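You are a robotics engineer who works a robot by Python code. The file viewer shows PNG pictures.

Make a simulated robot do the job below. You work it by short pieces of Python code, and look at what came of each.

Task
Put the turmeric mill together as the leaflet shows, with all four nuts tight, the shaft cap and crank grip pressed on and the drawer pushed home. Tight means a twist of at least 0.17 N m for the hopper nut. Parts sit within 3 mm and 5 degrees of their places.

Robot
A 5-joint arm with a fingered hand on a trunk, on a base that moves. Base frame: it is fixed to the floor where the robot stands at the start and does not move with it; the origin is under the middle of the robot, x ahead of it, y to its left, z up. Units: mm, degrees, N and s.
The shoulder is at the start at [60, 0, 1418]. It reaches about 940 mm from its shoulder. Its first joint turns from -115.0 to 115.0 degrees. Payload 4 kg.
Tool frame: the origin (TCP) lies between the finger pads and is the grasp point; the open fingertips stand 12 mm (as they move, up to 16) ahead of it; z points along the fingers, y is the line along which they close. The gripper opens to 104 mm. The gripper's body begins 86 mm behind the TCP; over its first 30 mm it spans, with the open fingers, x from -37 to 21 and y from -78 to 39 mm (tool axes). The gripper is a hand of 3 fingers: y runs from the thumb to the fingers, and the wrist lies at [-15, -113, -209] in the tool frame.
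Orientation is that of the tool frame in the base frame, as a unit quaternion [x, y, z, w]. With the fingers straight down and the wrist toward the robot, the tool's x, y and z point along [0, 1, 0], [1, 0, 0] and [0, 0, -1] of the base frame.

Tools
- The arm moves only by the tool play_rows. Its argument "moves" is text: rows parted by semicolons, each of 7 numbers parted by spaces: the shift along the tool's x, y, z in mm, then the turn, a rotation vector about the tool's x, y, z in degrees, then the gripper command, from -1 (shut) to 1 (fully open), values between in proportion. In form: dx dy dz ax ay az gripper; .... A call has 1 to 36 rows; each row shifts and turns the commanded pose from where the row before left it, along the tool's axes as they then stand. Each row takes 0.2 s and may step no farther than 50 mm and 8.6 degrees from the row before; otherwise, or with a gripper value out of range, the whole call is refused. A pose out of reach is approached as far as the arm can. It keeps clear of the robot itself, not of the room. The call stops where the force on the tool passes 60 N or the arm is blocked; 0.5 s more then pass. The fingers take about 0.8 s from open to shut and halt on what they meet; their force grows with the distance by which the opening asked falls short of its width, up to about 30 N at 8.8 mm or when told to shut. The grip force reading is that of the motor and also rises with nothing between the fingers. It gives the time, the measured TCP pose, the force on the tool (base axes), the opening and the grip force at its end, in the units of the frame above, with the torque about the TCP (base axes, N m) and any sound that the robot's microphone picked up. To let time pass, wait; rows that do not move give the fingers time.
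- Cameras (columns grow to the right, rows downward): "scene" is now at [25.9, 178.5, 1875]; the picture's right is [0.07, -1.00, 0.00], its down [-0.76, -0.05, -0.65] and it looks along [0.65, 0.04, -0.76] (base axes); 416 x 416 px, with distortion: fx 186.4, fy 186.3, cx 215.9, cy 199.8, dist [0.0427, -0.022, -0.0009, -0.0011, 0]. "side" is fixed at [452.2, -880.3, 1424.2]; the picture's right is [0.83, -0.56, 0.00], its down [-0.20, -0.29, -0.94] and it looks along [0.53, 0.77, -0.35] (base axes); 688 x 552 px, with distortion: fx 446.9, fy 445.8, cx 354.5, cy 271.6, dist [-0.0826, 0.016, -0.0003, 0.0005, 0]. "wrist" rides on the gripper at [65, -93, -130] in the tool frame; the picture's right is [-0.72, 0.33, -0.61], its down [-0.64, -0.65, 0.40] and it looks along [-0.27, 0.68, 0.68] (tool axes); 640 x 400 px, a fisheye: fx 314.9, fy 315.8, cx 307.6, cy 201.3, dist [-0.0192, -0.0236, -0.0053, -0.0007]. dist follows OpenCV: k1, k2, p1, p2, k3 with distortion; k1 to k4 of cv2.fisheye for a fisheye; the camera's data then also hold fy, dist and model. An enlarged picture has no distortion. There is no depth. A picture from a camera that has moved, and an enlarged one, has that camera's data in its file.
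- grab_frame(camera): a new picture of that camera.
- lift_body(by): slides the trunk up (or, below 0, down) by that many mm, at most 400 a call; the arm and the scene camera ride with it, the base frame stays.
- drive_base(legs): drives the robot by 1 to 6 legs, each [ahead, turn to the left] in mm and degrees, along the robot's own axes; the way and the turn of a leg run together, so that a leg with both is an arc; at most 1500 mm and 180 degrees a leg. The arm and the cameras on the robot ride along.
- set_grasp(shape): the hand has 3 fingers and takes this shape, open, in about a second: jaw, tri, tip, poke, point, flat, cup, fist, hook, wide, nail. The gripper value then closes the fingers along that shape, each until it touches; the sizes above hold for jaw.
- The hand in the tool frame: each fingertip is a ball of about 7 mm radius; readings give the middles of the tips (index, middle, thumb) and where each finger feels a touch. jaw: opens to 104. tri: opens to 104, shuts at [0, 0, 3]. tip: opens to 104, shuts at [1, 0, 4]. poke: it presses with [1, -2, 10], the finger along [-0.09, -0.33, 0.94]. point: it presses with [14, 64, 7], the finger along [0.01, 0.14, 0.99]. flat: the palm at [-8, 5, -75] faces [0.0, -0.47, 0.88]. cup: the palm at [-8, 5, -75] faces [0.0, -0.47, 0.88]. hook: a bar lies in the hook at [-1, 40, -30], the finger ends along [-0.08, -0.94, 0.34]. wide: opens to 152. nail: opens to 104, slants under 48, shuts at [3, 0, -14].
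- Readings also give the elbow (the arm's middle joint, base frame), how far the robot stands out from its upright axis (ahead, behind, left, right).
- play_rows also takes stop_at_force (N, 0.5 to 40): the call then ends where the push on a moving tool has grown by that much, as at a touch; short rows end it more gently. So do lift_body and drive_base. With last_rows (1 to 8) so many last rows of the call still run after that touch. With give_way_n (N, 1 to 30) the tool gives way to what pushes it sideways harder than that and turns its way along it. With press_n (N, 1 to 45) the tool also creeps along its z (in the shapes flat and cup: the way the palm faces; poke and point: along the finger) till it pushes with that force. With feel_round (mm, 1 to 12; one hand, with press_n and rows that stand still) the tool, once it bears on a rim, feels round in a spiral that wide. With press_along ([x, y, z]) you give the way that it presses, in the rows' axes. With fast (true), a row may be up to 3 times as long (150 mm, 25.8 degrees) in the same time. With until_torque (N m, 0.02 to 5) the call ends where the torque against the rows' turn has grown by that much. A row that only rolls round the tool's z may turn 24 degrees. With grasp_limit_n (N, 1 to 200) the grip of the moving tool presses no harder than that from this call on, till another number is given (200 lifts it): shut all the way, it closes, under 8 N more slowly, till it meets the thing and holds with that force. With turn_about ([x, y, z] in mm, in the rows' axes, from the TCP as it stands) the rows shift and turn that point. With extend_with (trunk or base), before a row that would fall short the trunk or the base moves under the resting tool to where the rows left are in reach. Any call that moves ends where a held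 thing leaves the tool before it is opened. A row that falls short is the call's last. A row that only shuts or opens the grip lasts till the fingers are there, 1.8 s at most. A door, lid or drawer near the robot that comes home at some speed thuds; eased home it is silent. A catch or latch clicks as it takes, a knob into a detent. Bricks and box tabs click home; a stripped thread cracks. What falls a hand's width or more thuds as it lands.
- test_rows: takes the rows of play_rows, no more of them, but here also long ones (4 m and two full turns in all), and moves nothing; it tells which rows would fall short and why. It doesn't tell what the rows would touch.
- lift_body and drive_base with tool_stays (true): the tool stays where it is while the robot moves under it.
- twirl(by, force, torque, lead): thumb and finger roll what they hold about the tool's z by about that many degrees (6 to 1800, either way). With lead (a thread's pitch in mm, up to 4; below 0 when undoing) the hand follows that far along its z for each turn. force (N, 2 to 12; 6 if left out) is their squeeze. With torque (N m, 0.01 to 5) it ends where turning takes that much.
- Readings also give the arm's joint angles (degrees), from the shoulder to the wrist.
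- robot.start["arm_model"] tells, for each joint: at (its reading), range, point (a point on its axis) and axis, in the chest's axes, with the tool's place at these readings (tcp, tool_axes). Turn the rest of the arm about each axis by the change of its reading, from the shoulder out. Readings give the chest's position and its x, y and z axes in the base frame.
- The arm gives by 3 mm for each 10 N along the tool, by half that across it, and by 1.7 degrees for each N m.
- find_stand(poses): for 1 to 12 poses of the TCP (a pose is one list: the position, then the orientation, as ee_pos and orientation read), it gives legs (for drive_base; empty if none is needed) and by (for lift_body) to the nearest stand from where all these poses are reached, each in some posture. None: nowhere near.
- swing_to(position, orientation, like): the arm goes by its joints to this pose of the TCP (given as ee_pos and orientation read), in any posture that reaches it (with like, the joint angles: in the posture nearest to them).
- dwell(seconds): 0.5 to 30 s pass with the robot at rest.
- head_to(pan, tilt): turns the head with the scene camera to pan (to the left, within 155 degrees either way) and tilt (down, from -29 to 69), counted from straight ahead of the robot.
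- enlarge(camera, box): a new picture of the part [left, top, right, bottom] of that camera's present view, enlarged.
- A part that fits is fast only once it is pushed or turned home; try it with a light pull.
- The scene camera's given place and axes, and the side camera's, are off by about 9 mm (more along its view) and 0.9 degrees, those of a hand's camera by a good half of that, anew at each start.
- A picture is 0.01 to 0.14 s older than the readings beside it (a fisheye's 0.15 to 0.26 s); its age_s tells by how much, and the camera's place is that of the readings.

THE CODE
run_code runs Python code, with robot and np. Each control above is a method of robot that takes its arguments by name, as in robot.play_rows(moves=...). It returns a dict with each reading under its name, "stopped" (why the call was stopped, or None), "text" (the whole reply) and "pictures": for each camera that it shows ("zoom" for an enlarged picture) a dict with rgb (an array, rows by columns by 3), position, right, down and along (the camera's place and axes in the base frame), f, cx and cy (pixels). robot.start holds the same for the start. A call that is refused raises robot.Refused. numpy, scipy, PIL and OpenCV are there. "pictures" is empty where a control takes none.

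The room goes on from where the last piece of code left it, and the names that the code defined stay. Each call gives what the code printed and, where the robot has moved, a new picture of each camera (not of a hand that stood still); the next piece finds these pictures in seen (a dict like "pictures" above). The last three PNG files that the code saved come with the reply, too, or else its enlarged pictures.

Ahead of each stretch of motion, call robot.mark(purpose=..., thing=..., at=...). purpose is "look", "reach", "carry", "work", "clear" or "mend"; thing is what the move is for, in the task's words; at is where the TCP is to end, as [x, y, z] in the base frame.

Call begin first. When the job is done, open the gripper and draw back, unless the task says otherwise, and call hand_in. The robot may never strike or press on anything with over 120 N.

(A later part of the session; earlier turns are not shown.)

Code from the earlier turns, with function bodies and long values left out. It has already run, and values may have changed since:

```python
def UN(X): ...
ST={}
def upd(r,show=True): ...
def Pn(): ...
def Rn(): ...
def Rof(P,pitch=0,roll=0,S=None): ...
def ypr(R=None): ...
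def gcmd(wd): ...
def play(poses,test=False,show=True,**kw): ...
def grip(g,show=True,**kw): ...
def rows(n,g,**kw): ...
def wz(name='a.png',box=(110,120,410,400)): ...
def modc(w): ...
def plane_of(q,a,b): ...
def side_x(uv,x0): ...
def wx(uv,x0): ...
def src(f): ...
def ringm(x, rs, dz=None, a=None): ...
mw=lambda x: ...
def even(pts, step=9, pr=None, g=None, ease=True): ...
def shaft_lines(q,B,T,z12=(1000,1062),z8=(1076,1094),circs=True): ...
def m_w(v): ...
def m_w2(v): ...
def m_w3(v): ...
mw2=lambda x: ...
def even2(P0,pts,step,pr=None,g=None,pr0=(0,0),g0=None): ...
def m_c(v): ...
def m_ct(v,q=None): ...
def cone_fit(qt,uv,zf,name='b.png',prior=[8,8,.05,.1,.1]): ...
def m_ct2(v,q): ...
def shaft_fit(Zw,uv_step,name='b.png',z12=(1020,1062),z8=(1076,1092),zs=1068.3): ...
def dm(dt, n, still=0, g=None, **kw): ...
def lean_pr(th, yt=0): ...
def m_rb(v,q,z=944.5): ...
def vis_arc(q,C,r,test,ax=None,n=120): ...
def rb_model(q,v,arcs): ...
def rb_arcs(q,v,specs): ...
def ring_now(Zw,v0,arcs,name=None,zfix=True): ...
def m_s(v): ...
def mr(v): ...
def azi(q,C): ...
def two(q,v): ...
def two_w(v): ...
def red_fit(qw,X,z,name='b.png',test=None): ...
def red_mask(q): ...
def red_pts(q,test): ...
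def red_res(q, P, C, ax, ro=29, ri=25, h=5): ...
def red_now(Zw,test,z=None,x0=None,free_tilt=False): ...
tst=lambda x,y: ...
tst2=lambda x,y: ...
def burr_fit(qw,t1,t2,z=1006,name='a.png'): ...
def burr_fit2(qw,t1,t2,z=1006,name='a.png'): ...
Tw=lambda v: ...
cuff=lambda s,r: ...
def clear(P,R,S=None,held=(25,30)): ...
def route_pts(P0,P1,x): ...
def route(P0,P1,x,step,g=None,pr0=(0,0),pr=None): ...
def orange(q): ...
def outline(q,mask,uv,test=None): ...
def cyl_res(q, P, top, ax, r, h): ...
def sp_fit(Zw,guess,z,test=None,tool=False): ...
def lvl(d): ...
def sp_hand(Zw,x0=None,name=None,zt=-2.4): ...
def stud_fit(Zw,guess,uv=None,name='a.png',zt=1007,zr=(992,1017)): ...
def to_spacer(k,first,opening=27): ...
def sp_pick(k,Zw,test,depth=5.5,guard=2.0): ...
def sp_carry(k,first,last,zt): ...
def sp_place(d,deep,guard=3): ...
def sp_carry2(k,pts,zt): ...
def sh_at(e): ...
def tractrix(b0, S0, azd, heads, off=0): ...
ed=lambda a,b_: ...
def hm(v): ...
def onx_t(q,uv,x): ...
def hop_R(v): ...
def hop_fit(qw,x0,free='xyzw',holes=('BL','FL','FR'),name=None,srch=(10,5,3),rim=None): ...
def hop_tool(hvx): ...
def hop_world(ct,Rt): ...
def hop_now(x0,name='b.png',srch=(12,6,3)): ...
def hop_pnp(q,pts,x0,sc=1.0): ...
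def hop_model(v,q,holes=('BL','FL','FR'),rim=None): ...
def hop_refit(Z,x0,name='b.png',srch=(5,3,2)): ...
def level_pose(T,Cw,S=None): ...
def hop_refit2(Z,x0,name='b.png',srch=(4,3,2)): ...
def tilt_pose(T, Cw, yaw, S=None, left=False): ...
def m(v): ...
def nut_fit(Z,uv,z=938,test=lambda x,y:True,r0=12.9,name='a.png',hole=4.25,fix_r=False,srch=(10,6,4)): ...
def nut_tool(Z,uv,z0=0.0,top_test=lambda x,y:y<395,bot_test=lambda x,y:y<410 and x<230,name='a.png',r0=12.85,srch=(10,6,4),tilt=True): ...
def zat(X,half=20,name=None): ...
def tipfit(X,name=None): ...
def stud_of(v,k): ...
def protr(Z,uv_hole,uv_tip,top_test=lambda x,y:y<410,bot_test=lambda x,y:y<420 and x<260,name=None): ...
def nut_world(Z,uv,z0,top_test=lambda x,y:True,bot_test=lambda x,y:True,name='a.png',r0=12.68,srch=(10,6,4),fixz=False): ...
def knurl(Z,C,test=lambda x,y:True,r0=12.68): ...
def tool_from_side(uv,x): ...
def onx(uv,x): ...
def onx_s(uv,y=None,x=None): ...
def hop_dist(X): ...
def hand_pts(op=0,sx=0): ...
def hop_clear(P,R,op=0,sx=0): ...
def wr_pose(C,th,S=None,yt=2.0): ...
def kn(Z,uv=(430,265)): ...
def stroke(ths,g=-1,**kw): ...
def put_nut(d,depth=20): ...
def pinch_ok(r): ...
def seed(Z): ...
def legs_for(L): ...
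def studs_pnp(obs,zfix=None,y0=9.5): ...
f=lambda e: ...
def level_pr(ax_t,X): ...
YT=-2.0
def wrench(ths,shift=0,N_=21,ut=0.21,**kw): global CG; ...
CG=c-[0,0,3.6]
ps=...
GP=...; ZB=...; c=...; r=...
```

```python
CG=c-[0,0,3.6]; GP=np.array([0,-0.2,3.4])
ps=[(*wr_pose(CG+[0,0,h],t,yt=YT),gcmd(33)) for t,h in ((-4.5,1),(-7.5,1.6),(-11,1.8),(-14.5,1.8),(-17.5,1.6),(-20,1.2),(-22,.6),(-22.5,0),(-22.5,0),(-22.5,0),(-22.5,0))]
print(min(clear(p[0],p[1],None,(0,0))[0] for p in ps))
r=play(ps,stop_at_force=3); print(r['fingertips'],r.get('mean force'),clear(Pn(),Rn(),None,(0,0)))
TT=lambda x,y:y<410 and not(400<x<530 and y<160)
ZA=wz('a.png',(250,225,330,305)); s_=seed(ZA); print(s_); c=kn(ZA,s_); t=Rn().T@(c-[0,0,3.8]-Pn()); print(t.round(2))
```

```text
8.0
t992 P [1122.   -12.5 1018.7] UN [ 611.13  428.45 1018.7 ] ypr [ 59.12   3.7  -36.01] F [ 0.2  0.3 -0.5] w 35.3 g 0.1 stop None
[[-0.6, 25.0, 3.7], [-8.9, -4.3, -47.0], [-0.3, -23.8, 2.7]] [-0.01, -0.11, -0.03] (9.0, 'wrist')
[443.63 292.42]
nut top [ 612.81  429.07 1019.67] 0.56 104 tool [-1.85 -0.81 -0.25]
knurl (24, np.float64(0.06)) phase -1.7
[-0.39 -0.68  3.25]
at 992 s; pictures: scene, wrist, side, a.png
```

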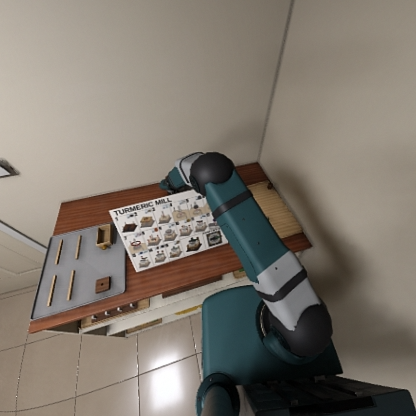

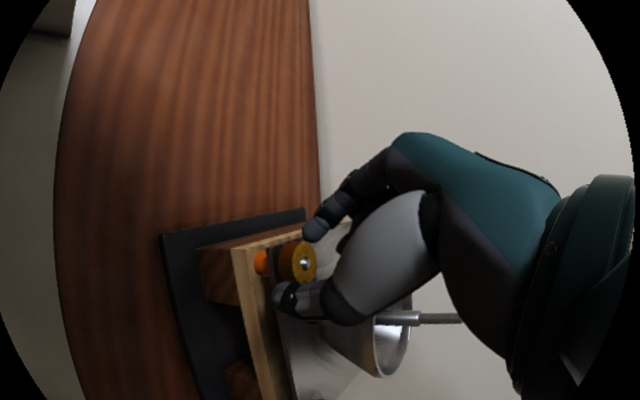

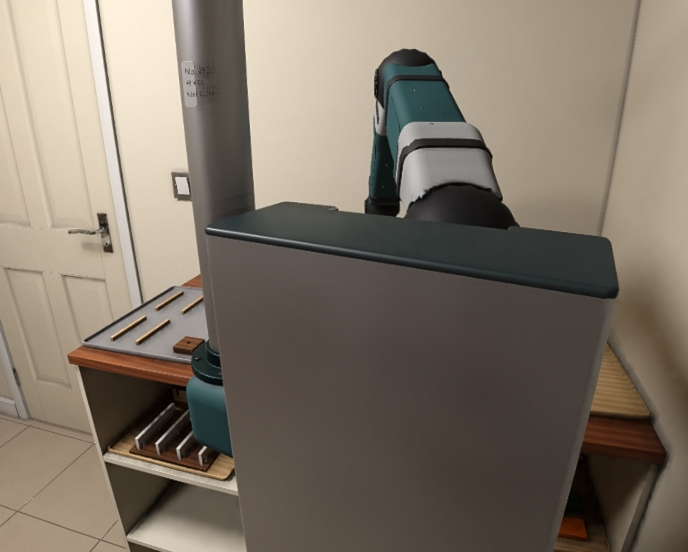

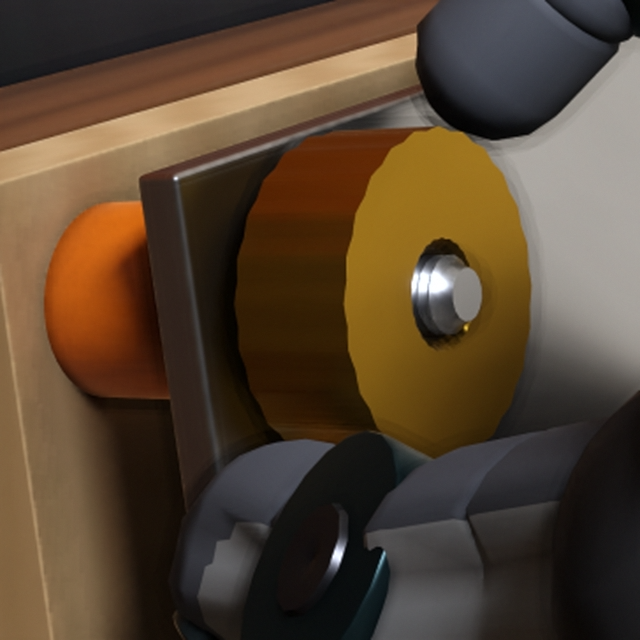

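```python
r=upd(robot.play_rows(moves='-0.4 -0.3 0 0 0 0 -1; 0 0 0 0 0 0 -1; 0 0 0 0 0 0 -1',grasp_limit_n=7)); ST['g']=-1
print(r['fingertips'],r.get('touch'),r['torque'],r.get('mean force'))
if pinch_ok(r):
    r=rows(2,-1,grasp_limit_n=24); print(r['torque'])
if pinch_ok(r):
    GP=np.array([0.0,-0.2,3.5]); l0=np.degrees(np.arcsin(Rn()[2,0]))
    r=wrench(list(np.linspace(l0,-2.3,6)[1:]),shift=-0.3,N_=24,ut=0.2)
    r2=robot.dwell(seconds=0.5); print(r2['torque'],r2['time_s']-r['time_s'])
    r=grip(gcmd(32))
    ZB=wz('b.png',(250,225,330,305)); TT=lambda x,y:y<415 and not(400<x<530 and y<155)
    s_=seed(ZB); c=kn(ZB,s_)
```

```text
t994 P [1122.2  -12.7 1018.5] UN [ 611.41  428.47 1018.5 ] ypr [ 58.94   3.63 -36.08] F [-4.3  1.6  9.4] w 18.3 g 7.2 stop None
[[1.0, 11.6, 3.4], [-8.8, -3.8, -50.2], [-0.7, -16.1, 1.5]] [[0.7, 11.1, 3.2], None, [-0.1, -13.1, 2.3]] [0.33, -0.25, -0.04] [0.27, 1.62, 1.01]
at 994 s; pictures: scene, wrist, side
```

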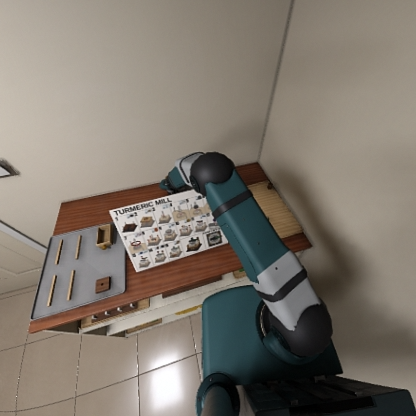

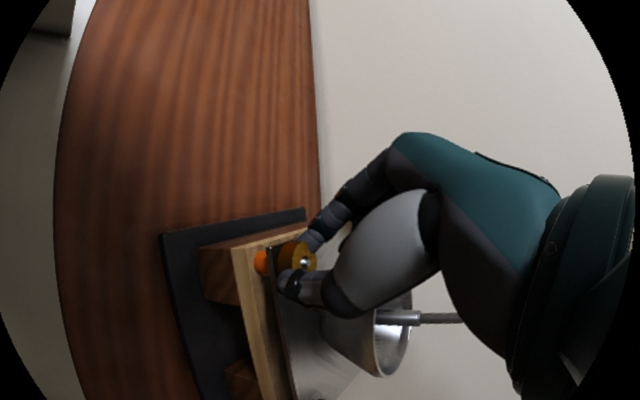

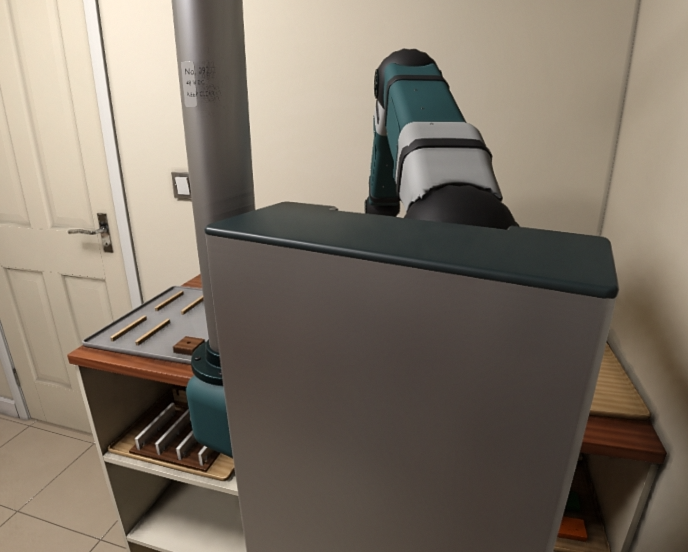

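```python
r=rows(3,-1,grasp_limit_n=24); print(r['torque'],r.get('mean force'))
t=r.get('touch')
if t is not None and t[0] is not None and t[2] is not None and np.linalg.norm(r['mean force'])<4 and abs(t[0][0])<2.5 and abs(t[2][0])<2.5:
    GP=np.array([0.0,-0.2,3.5]); l0=np.degrees(np.arcsin(Rn()[2,0]))
    r=wrench(list(np.linspace(l0,-2.3,6)[1:]),shift=-0.3,N_=24,ut=0.2)
    r2=robot.dwell(seconds=0.5); print(r2['torque'],r2['time_s']-r['time_s'])
    r=grip(gcmd(32))
    ZB=wz('b.png',(250,225,330,305)); TT=lambda x,y:y<415 and not(400<x<530 and y<155)
    s_=seed(ZB); c=kn(ZB,s_)
else: ZB=wz('b.png',(250,225,330,305))
```

```text
t995 P [1121.6  -12.6 1019.2] UN [ 610.94  428.08 1019.2 ] ypr [ 59.11   3.82 -35.91] F [-0.6  3.5  0.5] w 9.7 g 24.1 stop None
tips [[1.4, 11.5, 3.9], [-8.6, -1.8, -57.8], [-0.5, -13.4, 2.6]] touch [[1.3, 10.5, 3.3], None, [-0.3, -12.7, 1.0]]
[0.11, 0.0, 0.08] [0.17, 1.74, 2.44]
t997 P [1121.8  -10.1 1019.3] UN [ 609.19  429.88 1019.3 ] ypr [57.54 -1.72 -3.89] F [-1.8  5.2  1.8] w 6.7 g 23.5 stop None
torque [0.1, 0.02, 0.03] tips [[2.2, 8.5, 4.2], [-8.6, -3.2, -57.5], [-8.6, -14.3, 1.9]] touch [[1.8, 8.8, 4.7], None, [-8.6, -12.9, 1.9]] None lean -2.2
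[0.06, -0.02, 0.12] 0.6000000000000227
t1000 P [1120.7   -9.8 1018.3] UN [ 608.24  429.24 1018.3 ] ypr [57.5  -1.69 -4.07] F [-0.2 -0.6 -0.8] w 33.0 g 0.0 stop None
tips [[-0.3, 23.0, 4.8], [-9.0, -4.1, -48.9], [-0.8, -24.4, 2.7]] touch None
nut top [ 613.2   429.32 1018.63] 0.82 105 tool [-4.7  -1.61 -0.09]
knurl (24, np.float64(0.056)) phase 7.2
at 1001 s; pictures: scene, wrist, side, b.png
```

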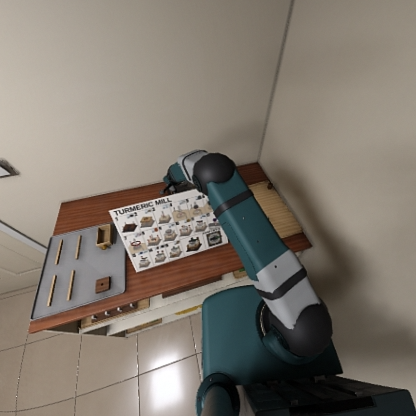

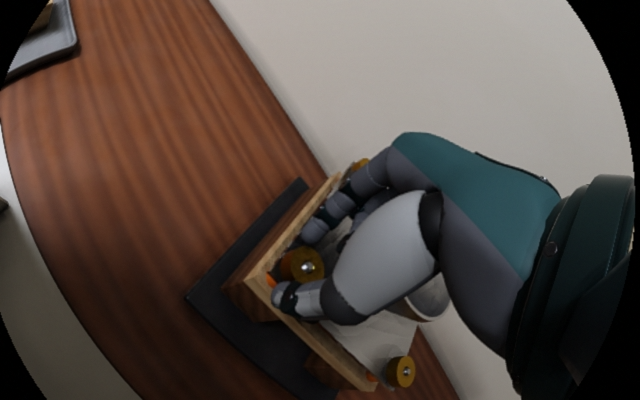

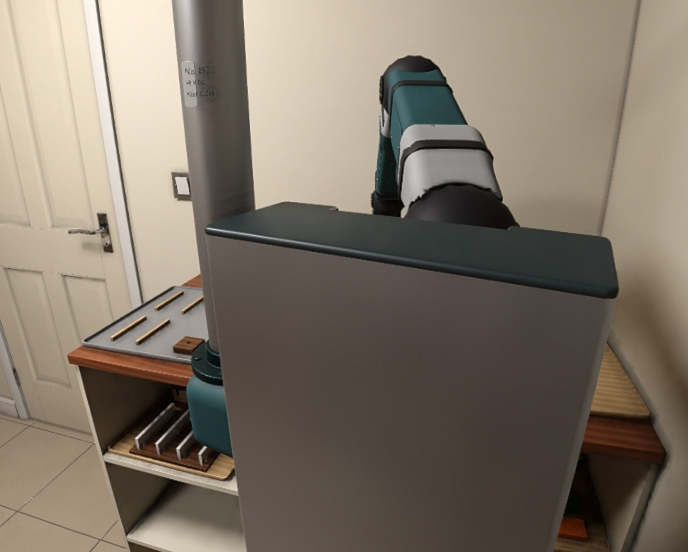

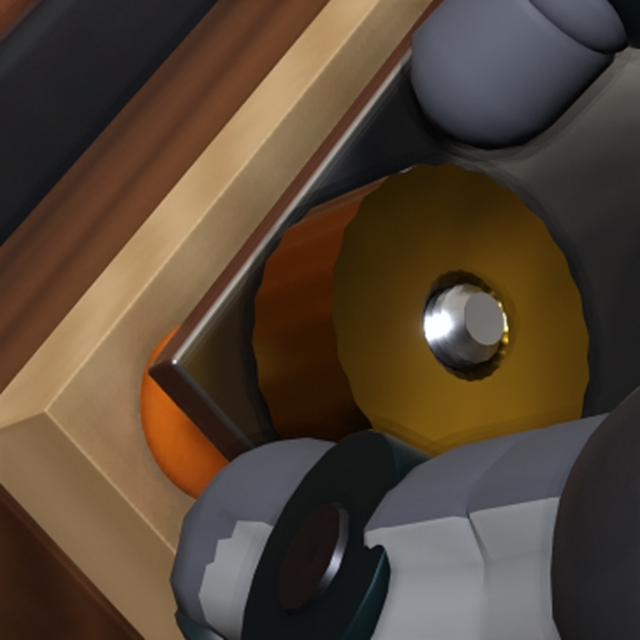

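```python
CG=c-[0,0,3.5]+np.array([0,0,.6]); GP=np.array([0,-0.2,3.4]); ex=Rof(CG,0,0)[:,0]
path=((-4.5,-2,3.5,1),(-7.5,-2,2,1.6),(-11,-2.2,1,1.8),(-14.5,-2.5,0,1.8),(-17.5,-2.8,0,1.6),(-20.5,-3.1,0,1.4),(-23,-3.4,0,1),(-24.5,-3.5,0,.5),(-25,-3.5,0,0),(-25,-3.5,0,0),(-25,-3.5,0,0),(-25,-3.5,0,0))
ps=[(*wr_pose(CG+ex*s+[0,0,h],t,yt=y_),gcmd(34)) for t,y_,s,h in path]
print([clear(p[0],p[1],None,(0,0))[0] for p in ps])
if min(clear(p[0],p[1],None,(0,0))[0] for p in ps)>6:
    r=play(ps,stop_at_force=3); print(r['fingertips'],r.get('mean force'),clear(Pn(),Rn(),None,(0,0)))
    TT=lambda x,y:y<410 and not(400<x<530 and y<160)
    ZA=wz('a.png',(250,225,330,305)); s_=seed(ZA); print(s_); c=kn(ZA,s_); t=Rn().T@(c-[0,0,3.8]-Pn()); print(t.round(2))
```

```text
[29.7, 26.8, 24.3, 21.5, 19.9, 18.2, 13.2, 9.6, 8.0, 8.0, 8.0, 8.0]
t1004 P [1125.6  -16.3 1020. ] UN [ 616.36  428.67 1020.  ] ypr [ 59.24   3.35 -40.53] F [-0.1 -0.6  0.3] w 35.3 g 0.0 stop None
[[0.9, 24.7, 4.3], [-7.9, -3.6, -48.4], [0.0, -25.5, 3.8]] [0.42, 0.14, 0.84] (9.8, 'wrist')
[425.63 232.42]
nut top [ 613.43  428.89 1019.56] 0.63 139 tool [ 1.69  2.39 -0.47]
knurl (24, np.float64(0.052)) phase 6.7
[3.29 2.64 2.97]
at 1004 s; pictures: scene, wrist, side, a.png
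```

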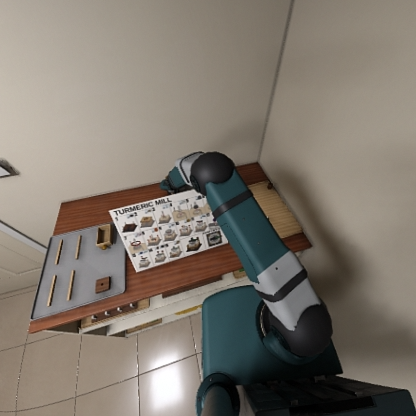

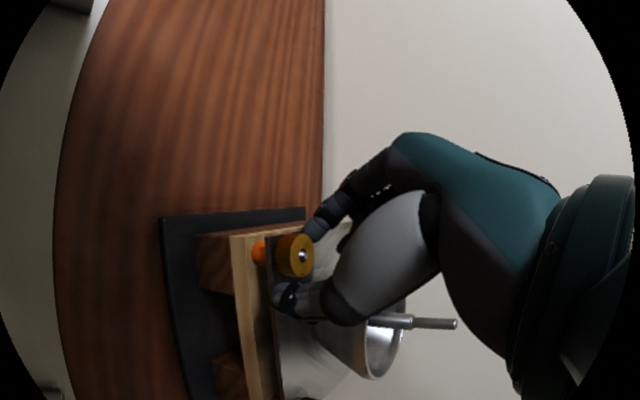

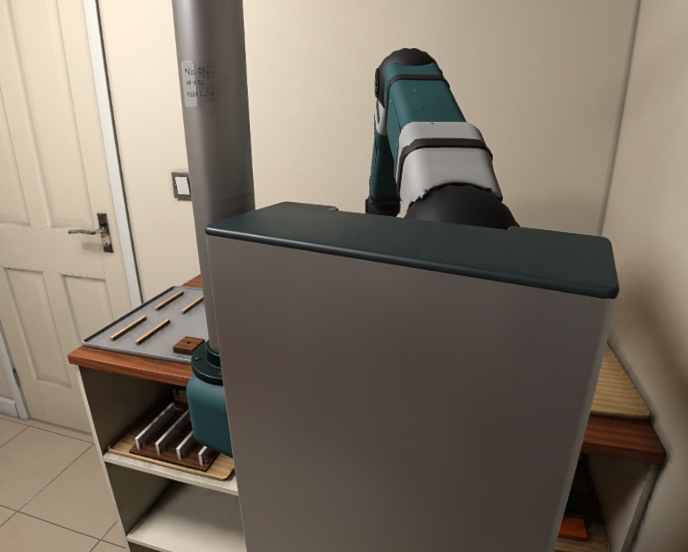

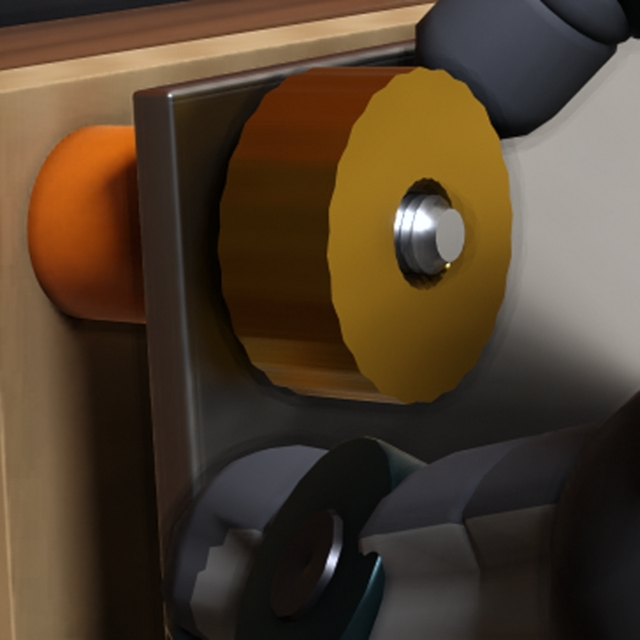

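```python
d=Rn()@(t-np.array([0.3,0,3.5])); print(UN(Pn()+d))
R=Rn(); mv='; '.join(['%.3f %.3f %.3f 0 0 0 %.3f'%(*(R.T@d/2),gcmd(34))]*2+['0 0 0 0 0 0 %.3f'%gcmd(34)]*3)
r=upd(robot.play_rows(moves=mv,stop_at_force=3)); print(r.get('mean force'),clear(Pn(),Rn(),None,(0,0)))
ZA=wz('a.png',(250,225,330,305)); s_=seed(ZA); print(s_); c=kn(ZA,s_); t=Rn().T@(c-[0,0,3.8]-Pn()); print(t.round(2))
```

```text
[ 612.49  428.12 1019.05]
t1005 P [1122.1  -13.7 1017.5] UN [ 612.1   427.74 1017.5 ] ypr [ 59.44   3.39 -40.29] F [-0.6  0.5  0.7] w 35.3 g 0.0 stop None
[0.14, 0.01, -0.33] (7.6, 'wrist')
[452.63 289.42]
nut top [ 613.29  428.98 1019.08] 0.66 101 tool [-2.22 -0.21 -0.7 ]
knurl (24, np.float64(0.061)) phase 6.8
[-0.62  0.04  2.74]
at 1005 s; pictures: scene, wrist, side, a.png
```

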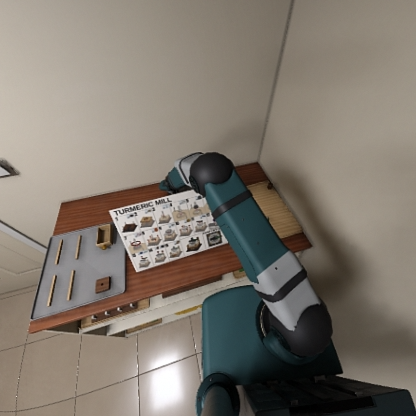

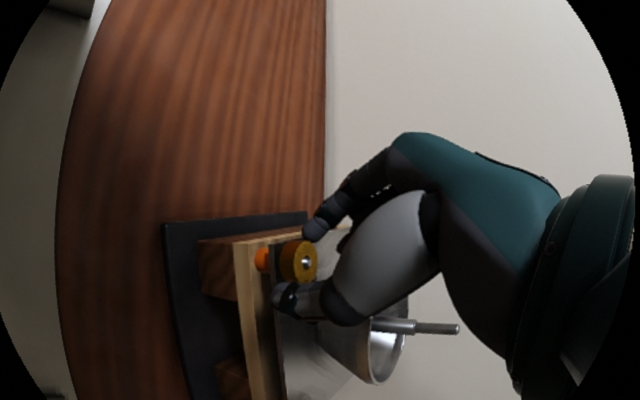

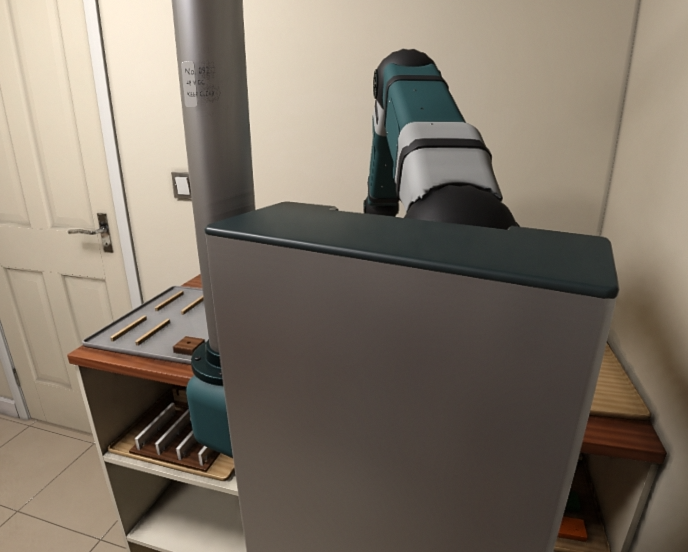

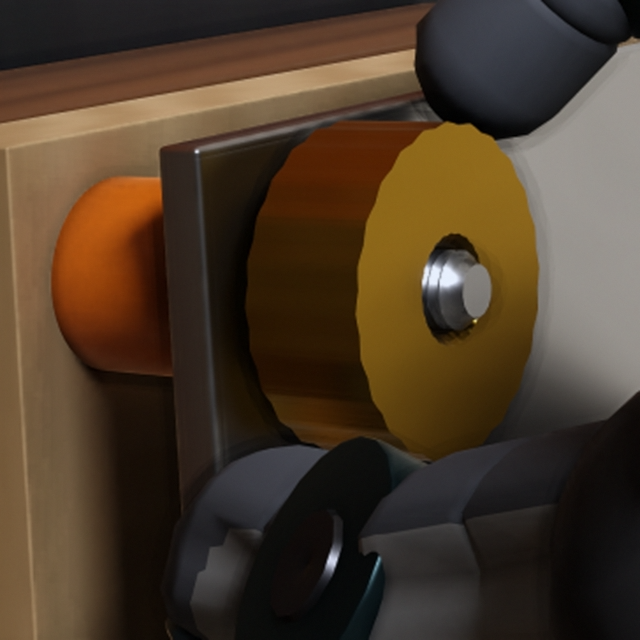

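```python
r=upd(robot.play_rows(moves='-0.8 0 -0.3 0 0 0 %.3f; 0 0 0 0 0 0 -1; 0 0 0 0 0 0 -1'%gcmd(34),grasp_limit_n=7)); ST['g']=-1
print(r['fingertips'],r.get('touch'),r['torque'],r.get('mean force'))
if pinch_ok(r):
    GP=np.array([0.1,-0.2,3.3]); CG=Pn()+Rn()@GP; ex=Rof(CG,0,0)[:,0]
    ps=[(*wr_pose(CG-ex*0.5*(t+25)/22,t,yt=-3.5+1.5*(t+25)/22),-1) for t in (-25,-22,-18,-13.7,-9.4,-5.3,-3)]
    r=play(ps,until_torque=0.21,grasp_limit_n=20,stop_at_force=11); print('torque',r['torque'],'tips',r['fingertips'],'touch',r.get('touch'),r.get('heard'))
    r2=robot.dwell(seconds=0.5); print(r2['torque'],r2['wrist_force'])
    r=grip(gcmd(32))
    ZB=wz('b.png',(250,225,330,305)); TT=lambda x,y:y<415 and not(400<x<530 and y<155)
    s_=seed(ZB); c=kn(ZB,s_)
```

```text
t1006 P [1122.9  -14.9 1020. ] UN [ 613.53  427.55 1020.  ] ypr [ 59.44   3.27 -40.4 ] F [-1.   0.9  0.1] w 15.4 g 6.8 stop None
[[1.3, 13.3, 4.3], [-7.9, -4.1, -49.6], [0.0, -15.4, 3.2]] [[1.5, 10.9, 4.0], None, [0.0, -11.3, 2.9]] [0.03, -0.02, 0.0] [-0.31, 0.31, 0.49]
t1008 P [1122.5  -12.4 1019. ] UN [ 611.38  428.89 1019.  ] ypr [57.6  -1.75 -5.12] F [-1.8  2.6  0.5] w 11.8 g 20.4 stop None
torque [0.06, 0.0, 0.18] tips [[1.5, 10.0, 3.3], [-8.3, -1.8, -58.1], [-6.3, -14.1, 1.9]] touch [[1.7, 11.3, 3.4], None, [-4.8, -13.3, 1.9]] None
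[0.03, 0.0, 0.19] [0.2, 1.7, 1.0]
t1010 P [1125.1  -14.8 1020.1] UN [ 614.9   429.28 1020.1 ] ypr [57.39 -1.82 -5.37] F [-0.5 -0.3  0. ] w 35.2 g 0.0 stop None
tips [[0.5, 23.0, 4.2], [-9.9, -3.8, -48.4], [-0.2, -23.6, 3.5]] touch None
nut top [ 613.95  428.88 1019.47] 0.9 116 tool [ 1.06 -0.01  0.57]
knurl (24, np.float64(0.059)) phase 0.6
at 1010 s; pictures: scene, wrist, side, b.png
```

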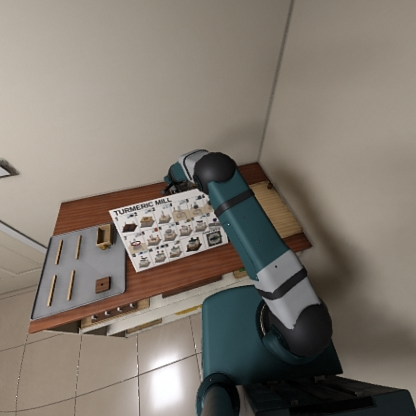

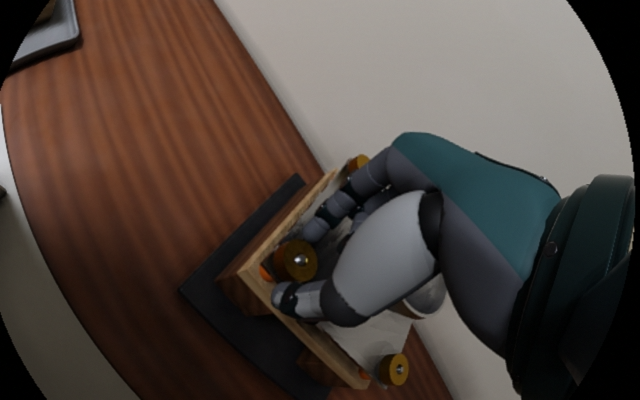

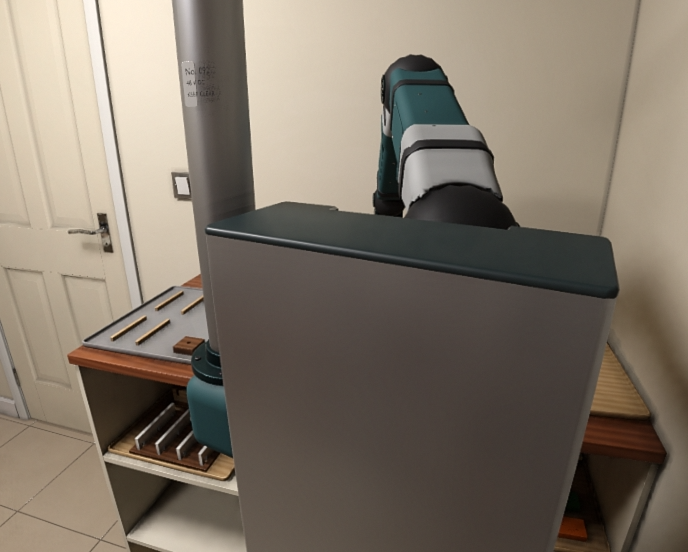

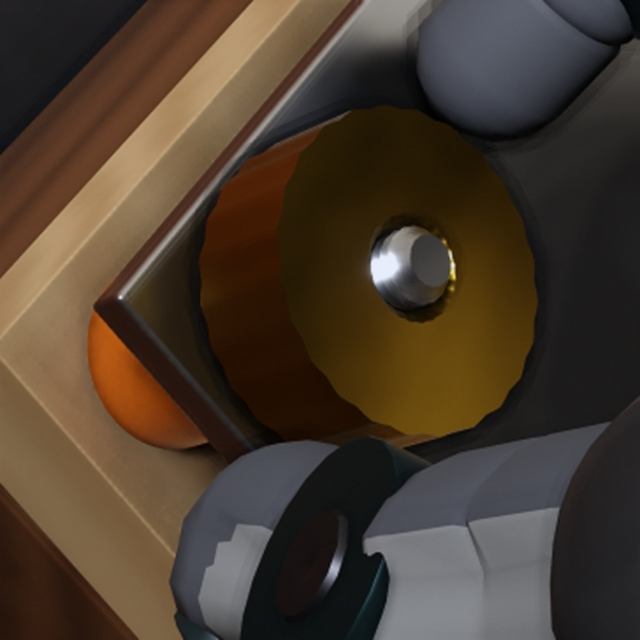

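```python
CG=c-[0,0,3.5]+np.array([0,0,.3]); GP=np.array([0.4,-0.2,3.4])
path=((-4.5,-2,1),(-7.5,-2,1.6),(-11,-2.2,1.8),(-14.5,-2.5,1.8),(-17.5,-2.8,1.6),(-20.5,-3.1,1.4),(-23,-3.4,1),(-24.5,-3.5,.5),(-25,-3.5,0),(-25,-3.5,0),(-25,-3.5,0),(-25,-3.5,0))
ps=[(*wr_pose(CG+[0,0,h],t,yt=y_),gcmd(34)) for t,y_,h in path]
if min(clear(p[0],p[1],None,(0,0))[0] for p in ps)>6:
    r=play(ps,stop_at_force=3); print(r['fingertips'],r.get('mean force'),clear(Pn(),Rn(),None,(0,0)))
    TT=lambda x,y:y<410 and not(400<x<530 and y<160)
    ZA=wz('a.png',(250,225,330,305)); s_=seed(ZA); print(s_); c=kn(ZA,s_); t=Rn().T@(c-[0,0,3.8]-Pn()); print(t.round(2))
```

```text
t1013 P [1123.2  -12.5 1018. ] UN [ 611.92  429.36 1018.  ] ypr [ 59.41   3.66 -40.25] F [ 0.1 -0.1  0.2] w 35.8 g 0.0 stop None
[[-0.1, 23.8, 4.0], [-8.8, -4.1, -45.7], [-1.3, -24.7, 3.2]] [0.12, -0.45, -0.22] (8.2, 'wrist')
[431.63 289.42]
nut top [ 613.19  429.63 1018.41] 0.69 107 tool [-1.1  -0.81  0.11]
knurl (24, np.float64(0.061)) phase 0.1
[ 0.5  -0.59  3.55]
at 1013 s; pictures: scene, wrist, side, a.png
```

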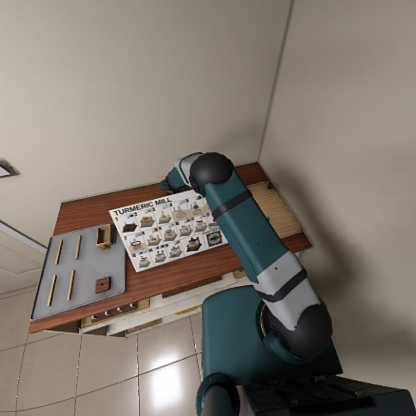

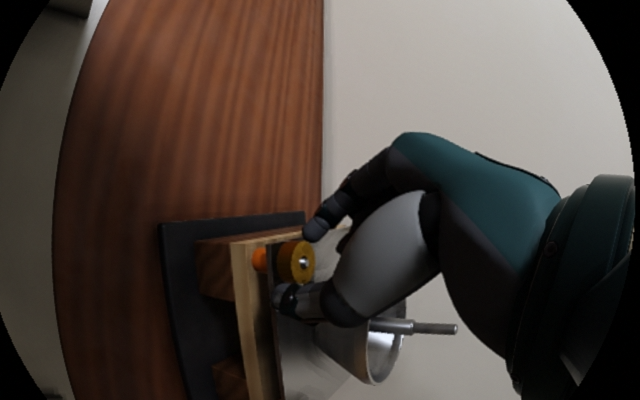

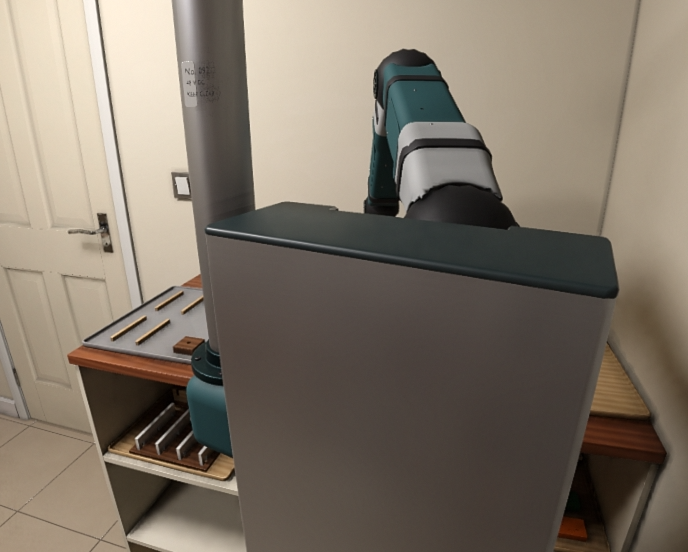

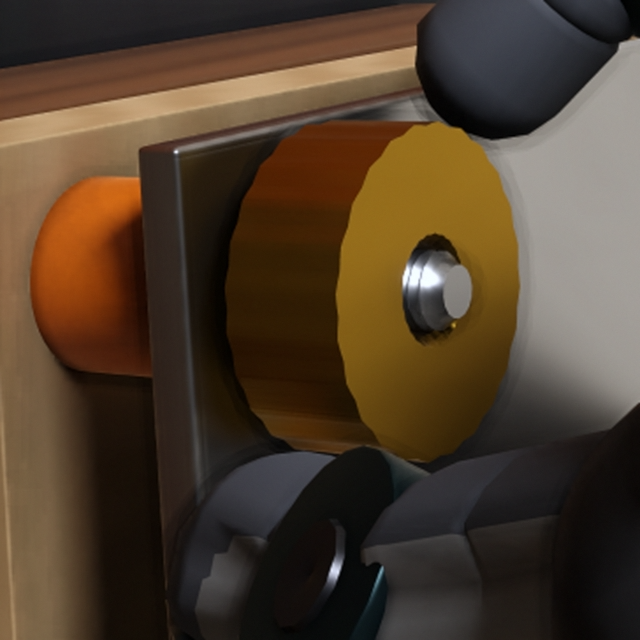

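```python
import inspect
names='upd Pn Rn ypr shoulder basepose heading Rof Rloc ik gcmd line slow even even2 play dmove dm lvl rows grip audit clear hop_clear hop_dist tcp_for lean_pr wr_pose stroke wrench pinch_ok put_nut level_pr endpose sh_at tractrix zoom wz zat tipfit wcam tcam cs cd proj onz ray tri hz circ azi vis_arc cyl_sil cyl_res outline fitmodel edges draw save shift shaft_fit studs_pnp stud_of nut_world nut_tool seed kn knurl W UN'.split()
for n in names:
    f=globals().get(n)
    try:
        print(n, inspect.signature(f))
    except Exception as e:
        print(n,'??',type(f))
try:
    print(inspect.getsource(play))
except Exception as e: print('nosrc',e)
print(ST.keys())
print(Pn(),UN(Pn()),ST['g'])
```

```text
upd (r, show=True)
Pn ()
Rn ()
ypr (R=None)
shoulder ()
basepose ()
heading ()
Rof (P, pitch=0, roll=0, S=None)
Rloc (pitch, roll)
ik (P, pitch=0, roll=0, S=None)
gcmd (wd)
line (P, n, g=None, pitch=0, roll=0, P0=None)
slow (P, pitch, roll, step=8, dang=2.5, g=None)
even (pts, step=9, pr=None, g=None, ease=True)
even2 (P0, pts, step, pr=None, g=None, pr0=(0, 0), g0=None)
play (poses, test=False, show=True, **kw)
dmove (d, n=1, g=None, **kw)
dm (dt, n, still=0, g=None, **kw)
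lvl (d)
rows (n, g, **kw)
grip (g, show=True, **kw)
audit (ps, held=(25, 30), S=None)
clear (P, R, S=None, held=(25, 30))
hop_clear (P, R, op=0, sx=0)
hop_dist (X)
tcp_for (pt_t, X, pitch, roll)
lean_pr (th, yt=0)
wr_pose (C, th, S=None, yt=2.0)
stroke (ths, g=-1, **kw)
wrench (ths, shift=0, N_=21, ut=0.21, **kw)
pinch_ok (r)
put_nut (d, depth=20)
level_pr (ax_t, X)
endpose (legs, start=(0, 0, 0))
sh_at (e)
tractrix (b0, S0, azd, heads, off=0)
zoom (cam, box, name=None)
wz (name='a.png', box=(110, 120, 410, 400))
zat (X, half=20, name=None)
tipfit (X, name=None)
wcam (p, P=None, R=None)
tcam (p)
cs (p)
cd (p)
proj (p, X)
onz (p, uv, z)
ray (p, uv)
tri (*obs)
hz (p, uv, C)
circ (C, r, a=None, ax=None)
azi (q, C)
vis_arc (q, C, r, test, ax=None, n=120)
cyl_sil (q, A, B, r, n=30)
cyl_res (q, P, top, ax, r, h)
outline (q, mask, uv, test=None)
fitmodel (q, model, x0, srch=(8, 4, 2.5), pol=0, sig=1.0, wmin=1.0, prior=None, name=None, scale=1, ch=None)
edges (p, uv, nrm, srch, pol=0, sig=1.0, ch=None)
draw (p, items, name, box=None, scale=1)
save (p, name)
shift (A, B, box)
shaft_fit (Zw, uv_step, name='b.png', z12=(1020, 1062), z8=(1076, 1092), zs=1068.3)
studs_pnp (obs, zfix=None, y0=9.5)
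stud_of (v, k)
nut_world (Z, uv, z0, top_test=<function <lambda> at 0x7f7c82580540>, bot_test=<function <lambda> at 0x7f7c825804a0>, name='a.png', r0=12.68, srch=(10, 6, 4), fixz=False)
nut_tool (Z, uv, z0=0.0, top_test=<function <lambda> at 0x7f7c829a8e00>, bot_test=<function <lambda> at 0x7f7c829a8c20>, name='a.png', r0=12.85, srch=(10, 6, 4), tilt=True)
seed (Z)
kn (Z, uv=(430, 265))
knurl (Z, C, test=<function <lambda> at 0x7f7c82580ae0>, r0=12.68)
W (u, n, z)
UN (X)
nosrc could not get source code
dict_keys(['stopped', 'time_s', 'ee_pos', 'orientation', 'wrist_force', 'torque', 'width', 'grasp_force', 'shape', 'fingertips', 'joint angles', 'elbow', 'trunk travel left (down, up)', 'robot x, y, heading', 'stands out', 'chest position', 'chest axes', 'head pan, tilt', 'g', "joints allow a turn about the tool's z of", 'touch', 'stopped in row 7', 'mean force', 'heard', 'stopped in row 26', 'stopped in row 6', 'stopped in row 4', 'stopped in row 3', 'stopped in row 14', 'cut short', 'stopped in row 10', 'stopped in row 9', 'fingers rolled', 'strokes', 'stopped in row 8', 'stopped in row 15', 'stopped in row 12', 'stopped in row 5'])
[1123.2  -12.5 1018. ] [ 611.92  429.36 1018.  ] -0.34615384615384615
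at 1013 s; pictures: none, as the robot has not moved
```

```python
robot.mark(purpose='work',thing='front-left hopper nut',at=[float(v) for v in Pn()])
r=robot.play_rows(moves='0 -0.3 0 0 0 0 -1; 0 0 0 0 0 0 -1; 0 0 0 0 0 0 -1', grasp_limit_n=7)
upd(r); ST['g']=-1
print(r['text'])
ok=pinch_ok(r); print('pinch',ok)
if ok:
    GP=np.array([0.3,-0.2,3.4]); CG=Pn()+Rn()@GP; ex=Rof(CG,0,0)[:,0]
    ps=[(*wr_pose(CG-ex*0.5*(t+25)/22,t,yt=-3.5+1.5*(t+25)/22),-1) for t in (-25,-22,-18,-13.7,-9.4,-5.3,-3)]
    r=play(ps,until_torque=0.21,grasp_limit_n=20,stop_at_force=11)
    print(r['text'])
    r2=robot.dwell(seconds=0.5); upd(r2); print(r2['text'])
```

```text
t1014 P [1123.3  -13.  1020.7] UN [ 612.36  429.1  1020.7 ] ypr [ 59.38   3.97 -40.36] F [1.  1.5 1.3] w 16.0 g 7.3 stop None
time_s: 1014.5
ee_pos: [1123.3, -13.0, 1020.7]
orientation: [-0.011, 0.976, -0.026, 0.218]
wrist_force: [1.0, 1.5, 1.3]
mean force: [0.04, 1.55, 1.86]
torque: [-0.13, 0.09, -0.05]
width: 16.0
grasp_force: 7.3
shape: tip
fingertips: [[1.0, 12.1, 4.1], [-8.5, -2.8, -50.0], [0.1, -15.8, 1.7]]
touch: [[0.8, 11.0, 3.6], -, [-0.2, -13.1, 2.8]]
joint angles: [-30.5, 55.7, 0.0, 82.7, 0.0, 0.8, -40.3]
elbow: [915.7, -343.2, 1460.7]
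joints allow a turn about the tool's z of: [0.0, 0.0]
trunk travel left (down, up): [-815.0, 175.0]
robot x, y, heading: [709.2, -626.9, 29.0]
stands out: [690.0, 286.0, 404.0, 326.0]
chest position: [709.1, -631.6, 1301.7]
chest axes: [[0.8746, 0.4848, 0.0001], [-0.4848, 0.8746, -0.0003], [-0.0002, 0.0003, 1.0]]
head pan, tilt: [-5.0, 51.9]
pinch True
t1016 P [1123.1  -13.  1020.8] UN [ 612.23  428.95 1020.8 ] ypr [ 59.45   3.35 -40.13] F [-0.2  1.2  0.9] w 12.9 g 19.7 stop stopped in row 2: the force on the tool changed by as much as was asked; the commanded pose now lies on the row's line, as far along as the tool got
time_s: 1015.7
ee_pos: [1123.1, -13.0, 1020.8]
orientation: [-0.011, 0.976, -0.03, 0.214]
wrist_force: [-0.2, 1.2, 0.9]
torque: [0.01, -0.02, 0.02]
width: 12.9
grasp_force: 19.7
shape: tip
fingertips: [[1.8, 11.5, 3.6], [-7.8, -1.5, -59.0], [-0.5, -15.1, 1.8]]
touch: [[2.5, 10.9, 4.3], -, [-0.2, -13.0, 1.3]]
joint angles: [-30.5, 55.8, 0.0, 82.3, 0.0, 1.5, -40.1]
elbow: [915.7, -343.2, 1460.7]
joints allow a turn about the tool's z of: [0.0, 0.0]
trunk travel left (down, up): [-815.0, 175.0]
robot x, y, heading: [709.1, -626.9, 29.0]
stands out: [686.0, 286.0, 404.0, 326.0]
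chest position: [709.2, -631.6, 1301.6]
chest axes: [[0.8747, 0.4847, 0.0], [-0.4847, 0.8747, -0.0003], [-0.0001, 0.0003, 1.0]]
head pan, tilt: [-5.0, 51.9]
stopped in row 2: the force on the tool changed by as much as was asked; the commanded pose now lies on the row's line, as far along as the tool got
t1016 P [1122.6  -12.  1018.6] UN [ 611.14  429.23 1018.6 ] ypr [ 59.34   3.41 -40.28] F [0.7 2.4 1.8] w 12.3 g 20.0 stop None
time_s: 1016.2
ee_pos: [1122.6, -12.0, 1018.6]
orientation: [-0.011, 0.976, -0.03, 0.215]
wrist_force: [0.7, 2.4, 1.8]
mean force: [0.01, 1.11, 1.6]
torque: [0.06, -0.03, 0.05]
width: 12.3
grasp_force: 20.0
shape: tip
fingertips: [[0.6, 10.7, 4.3], [-7.8, -1.5, -59.0], [-0.5, -15.1, 1.8]]
touch: [[1.2, 10.8, 3.8], -, [1.2, -12.9, 2.9]]
joint angles: [-30.5, 55.9, 0.0, 82.3, 0.0, 1.4, -40.1]
elbow: [915.7, -343.2, 1460.7]
trunk travel left (down, up): [-815.0, 175.0]
robot x, y, heading: [709.2, -626.9, 29.0]
stands out: [686.0, 286.0, 405.0, 326.0]
chest position: [709.1, -631.8, 1301.7]
chest axes: [[0.8747, 0.4846, 0.0001], [-0.4846, 0.8747, -0.0002], [-0.0002, 0.0001, 1.0]]
head pan, tilt: [-5.0, 51.9]
at 1016 s; pictures: scene, wrist, side
```

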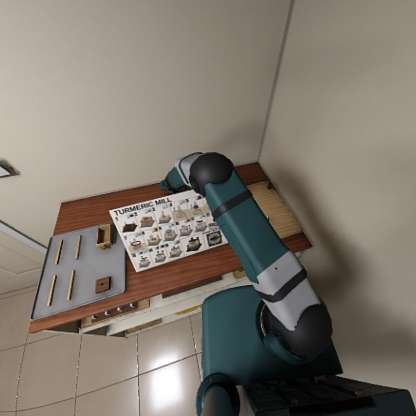

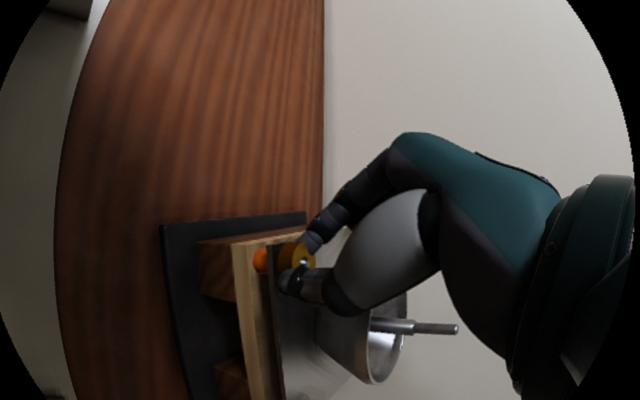

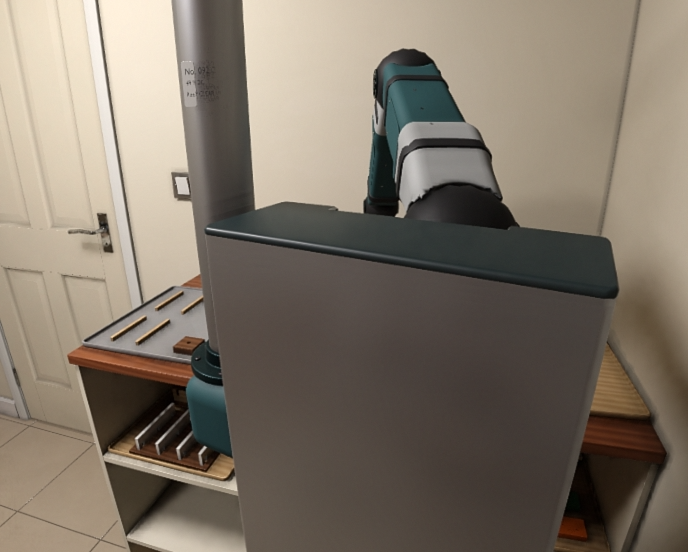

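```python
for t in (-25,-24,-23,-22):
    P_,p_,r_=wr_pose(CG-ex*0.5*(t+25)/22,t,yt=-3.5+1.5*(t+25)/22)
    print(t,UN(P_).round(1),round(p_,2),round(r_,2))
print(UN(Pn()),ypr())
ps=[(*wr_pose(CG-ex*0.5*(t+25)/22,t,yt=-3.5+1.5*(t+25)/22),-1) for t in (-22,-18,-13.7,-9.4,-5.3,-3)]
r=play(ps,until_torque=0.21,grasp_limit_n=20,stop_at_force=11)
print(r['text'])
r2=robot.dwell(seconds=0.5); upd(r2); print(r2['torque'],r2['mean force'],r2['touch'])
```

```text
Traceback (most recent call last):
  File "code370", line 2, in <module>
    P_,p_,r_=wr_pose(CG-ex*0.5*(t+25)/22,t,yt=-3.5+1.5*(t+25)/22)
    ^^^^^^^^
ValueError: not enough values to unpack (expected 3, got 2)
at 1016 s; pictures: none, as the robot has not moved
```

```python
for t in (-25,-24,-23,-22):
    P_,R_=wr_pose(CG-ex*0.5*(t+25)/22,t,yt=-3.5+1.5*(t+25)/22)
    print(t,UN(P_).round(1),ypr(R_))
print(UN(Pn()),ypr())
ps=[(*wr_pose(CG-ex*0.5*(t+25)/22,t,yt=-3.5+1.5*(t+25)/22),-1) for t in (-22,-18,-13.7,-9.4,-5.3,-3)]
r=play(ps,until_torque=0.21,grasp_limit_n=20,stop_at_force=11)
print(r['text'])
r2=robot.dwell(seconds=0.5); upd(r2); print(r2['torque'],r2['mean force'],r2['touch'])
```

```text
-25 [ 612.4  429.1 1020.7] [ 59.42   3.63 -40.46]
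-24 [ 612.4  429.2 1020.7] [ 59.35   3.18 -39.08]
-23 [ 612.5  429.2 1020.7] [ 59.26   2.74 -37.67]
-22 [ 612.5  429.3 1020.8] [ 59.18   2.32 -36.24]
[ 611.14  429.23 1018.6 ] [ 59.34   3.41 -40.28]
t1018 P [1122.4  -13.6 1020.2] UN [ 612.22  428.03 1020.2 ] ypr [57.45 -1.9  -5.61] F [-3.   5.4 -1.2] w 10.5 g 19.7 stop None
time_s: 1018.0
ee_pos: [1122.4, -13.6, 1020.2]
orientation: [0.242, 0.97, -0.024, 0.023]
wrist_force: [-3.0, 5.4, -1.2]
torque: [0.08, 0.0, 0.17]
width: 10.5
grasp_force: 19.7
shape: tip
fingertips: [[0.6, 10.7, 4.3], [-8.6, -1.5, -58.4], [-3.7, -14.4, 1.9]]
touch: [[1.3, 10.2, 4.3], -, [-4.5, -14.0, 2.4]]
joint angles: [-28.5, 57.3, 0.0, 76.9, 0.0, 10.6, -5.5]
elbow: [922.9, -344.4, 1455.2]
joints allow a turn about the tool's z of: [0.0, 0.0]
trunk travel left (down, up): [-815.0, 175.0]
robot x, y, heading: [709.1, -626.9, 29.0]
stands out: [709.0, 286.0, 387.0, 326.0]
chest position: [709.2, -631.1, 1301.5]
chest axes: [[0.8746, 0.4849, 0.0], [-0.4849, 0.8746, -0.001], [-0.0005, 0.0008, 1.0]]
head pan, tilt: [-5.0, 51.9]
t1018 P [1122.7  -13.7 1020.2] UN [ 612.49  428.19 1020.2 ] ypr [57.51 -1.82 -5.37] F [-3.6  4.7  0. ] w 10.9 g 19.8 stop None
[0.09, 0.05, 0.2] [-3.17, 5.52, -1.01] [[0.9, 10.6, 4.4], None, [-2.8, -14.3, 2.1]]
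at 1019 s; pictures: scene, wrist, side
```

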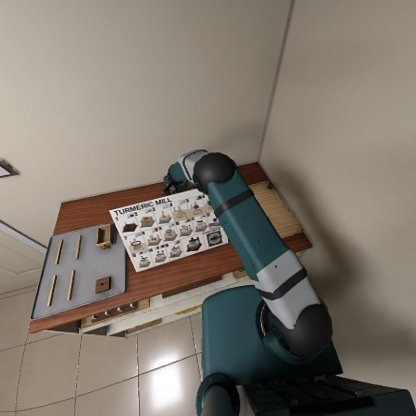

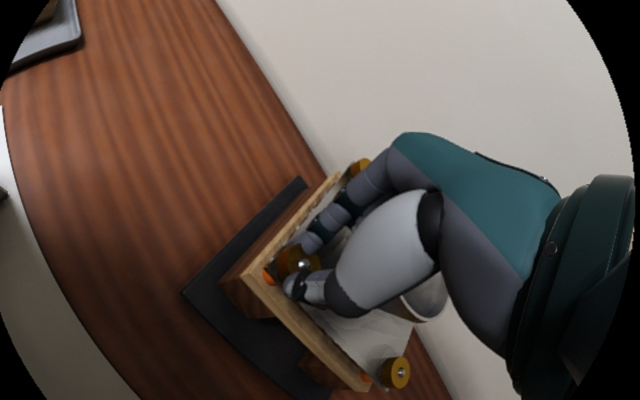

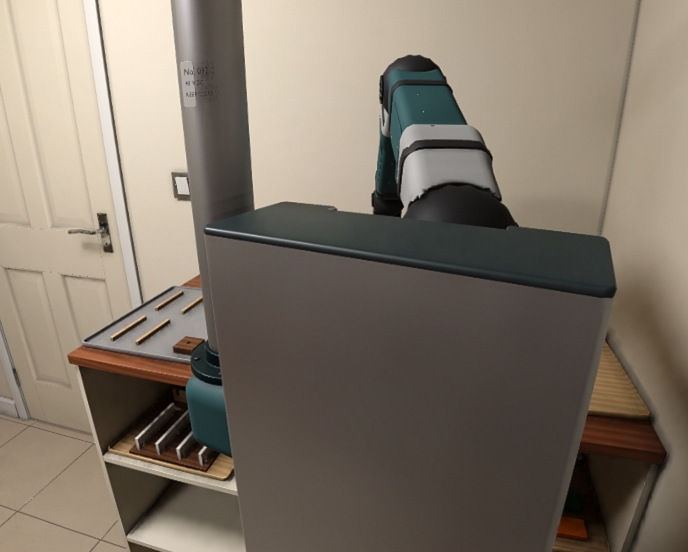

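```python
TQ=[];FF=[]
for i in range(6):
    r2=robot.dwell(seconds=0.5); TQ.append(r2['torque']); FF.append(r2['mean force'])
upd(r2)
print(np.array(TQ)); print(np.mean(TQ,0),np.mean(FF,0)); print(r2['touch'],r2['fingertips'])
Z=wz('a.png',(240,200,370,330))
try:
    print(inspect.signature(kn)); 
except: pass
```

```text
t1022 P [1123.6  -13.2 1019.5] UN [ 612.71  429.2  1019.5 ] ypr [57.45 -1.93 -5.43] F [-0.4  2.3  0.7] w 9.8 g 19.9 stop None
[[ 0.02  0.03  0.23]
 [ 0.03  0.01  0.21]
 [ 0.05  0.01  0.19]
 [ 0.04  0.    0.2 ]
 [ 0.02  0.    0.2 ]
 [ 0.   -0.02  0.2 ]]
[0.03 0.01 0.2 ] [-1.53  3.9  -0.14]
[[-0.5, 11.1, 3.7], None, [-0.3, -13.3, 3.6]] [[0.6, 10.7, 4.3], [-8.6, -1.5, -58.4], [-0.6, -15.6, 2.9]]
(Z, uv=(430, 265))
at 1022 s; pictures: scene, wrist, side, a.png
```

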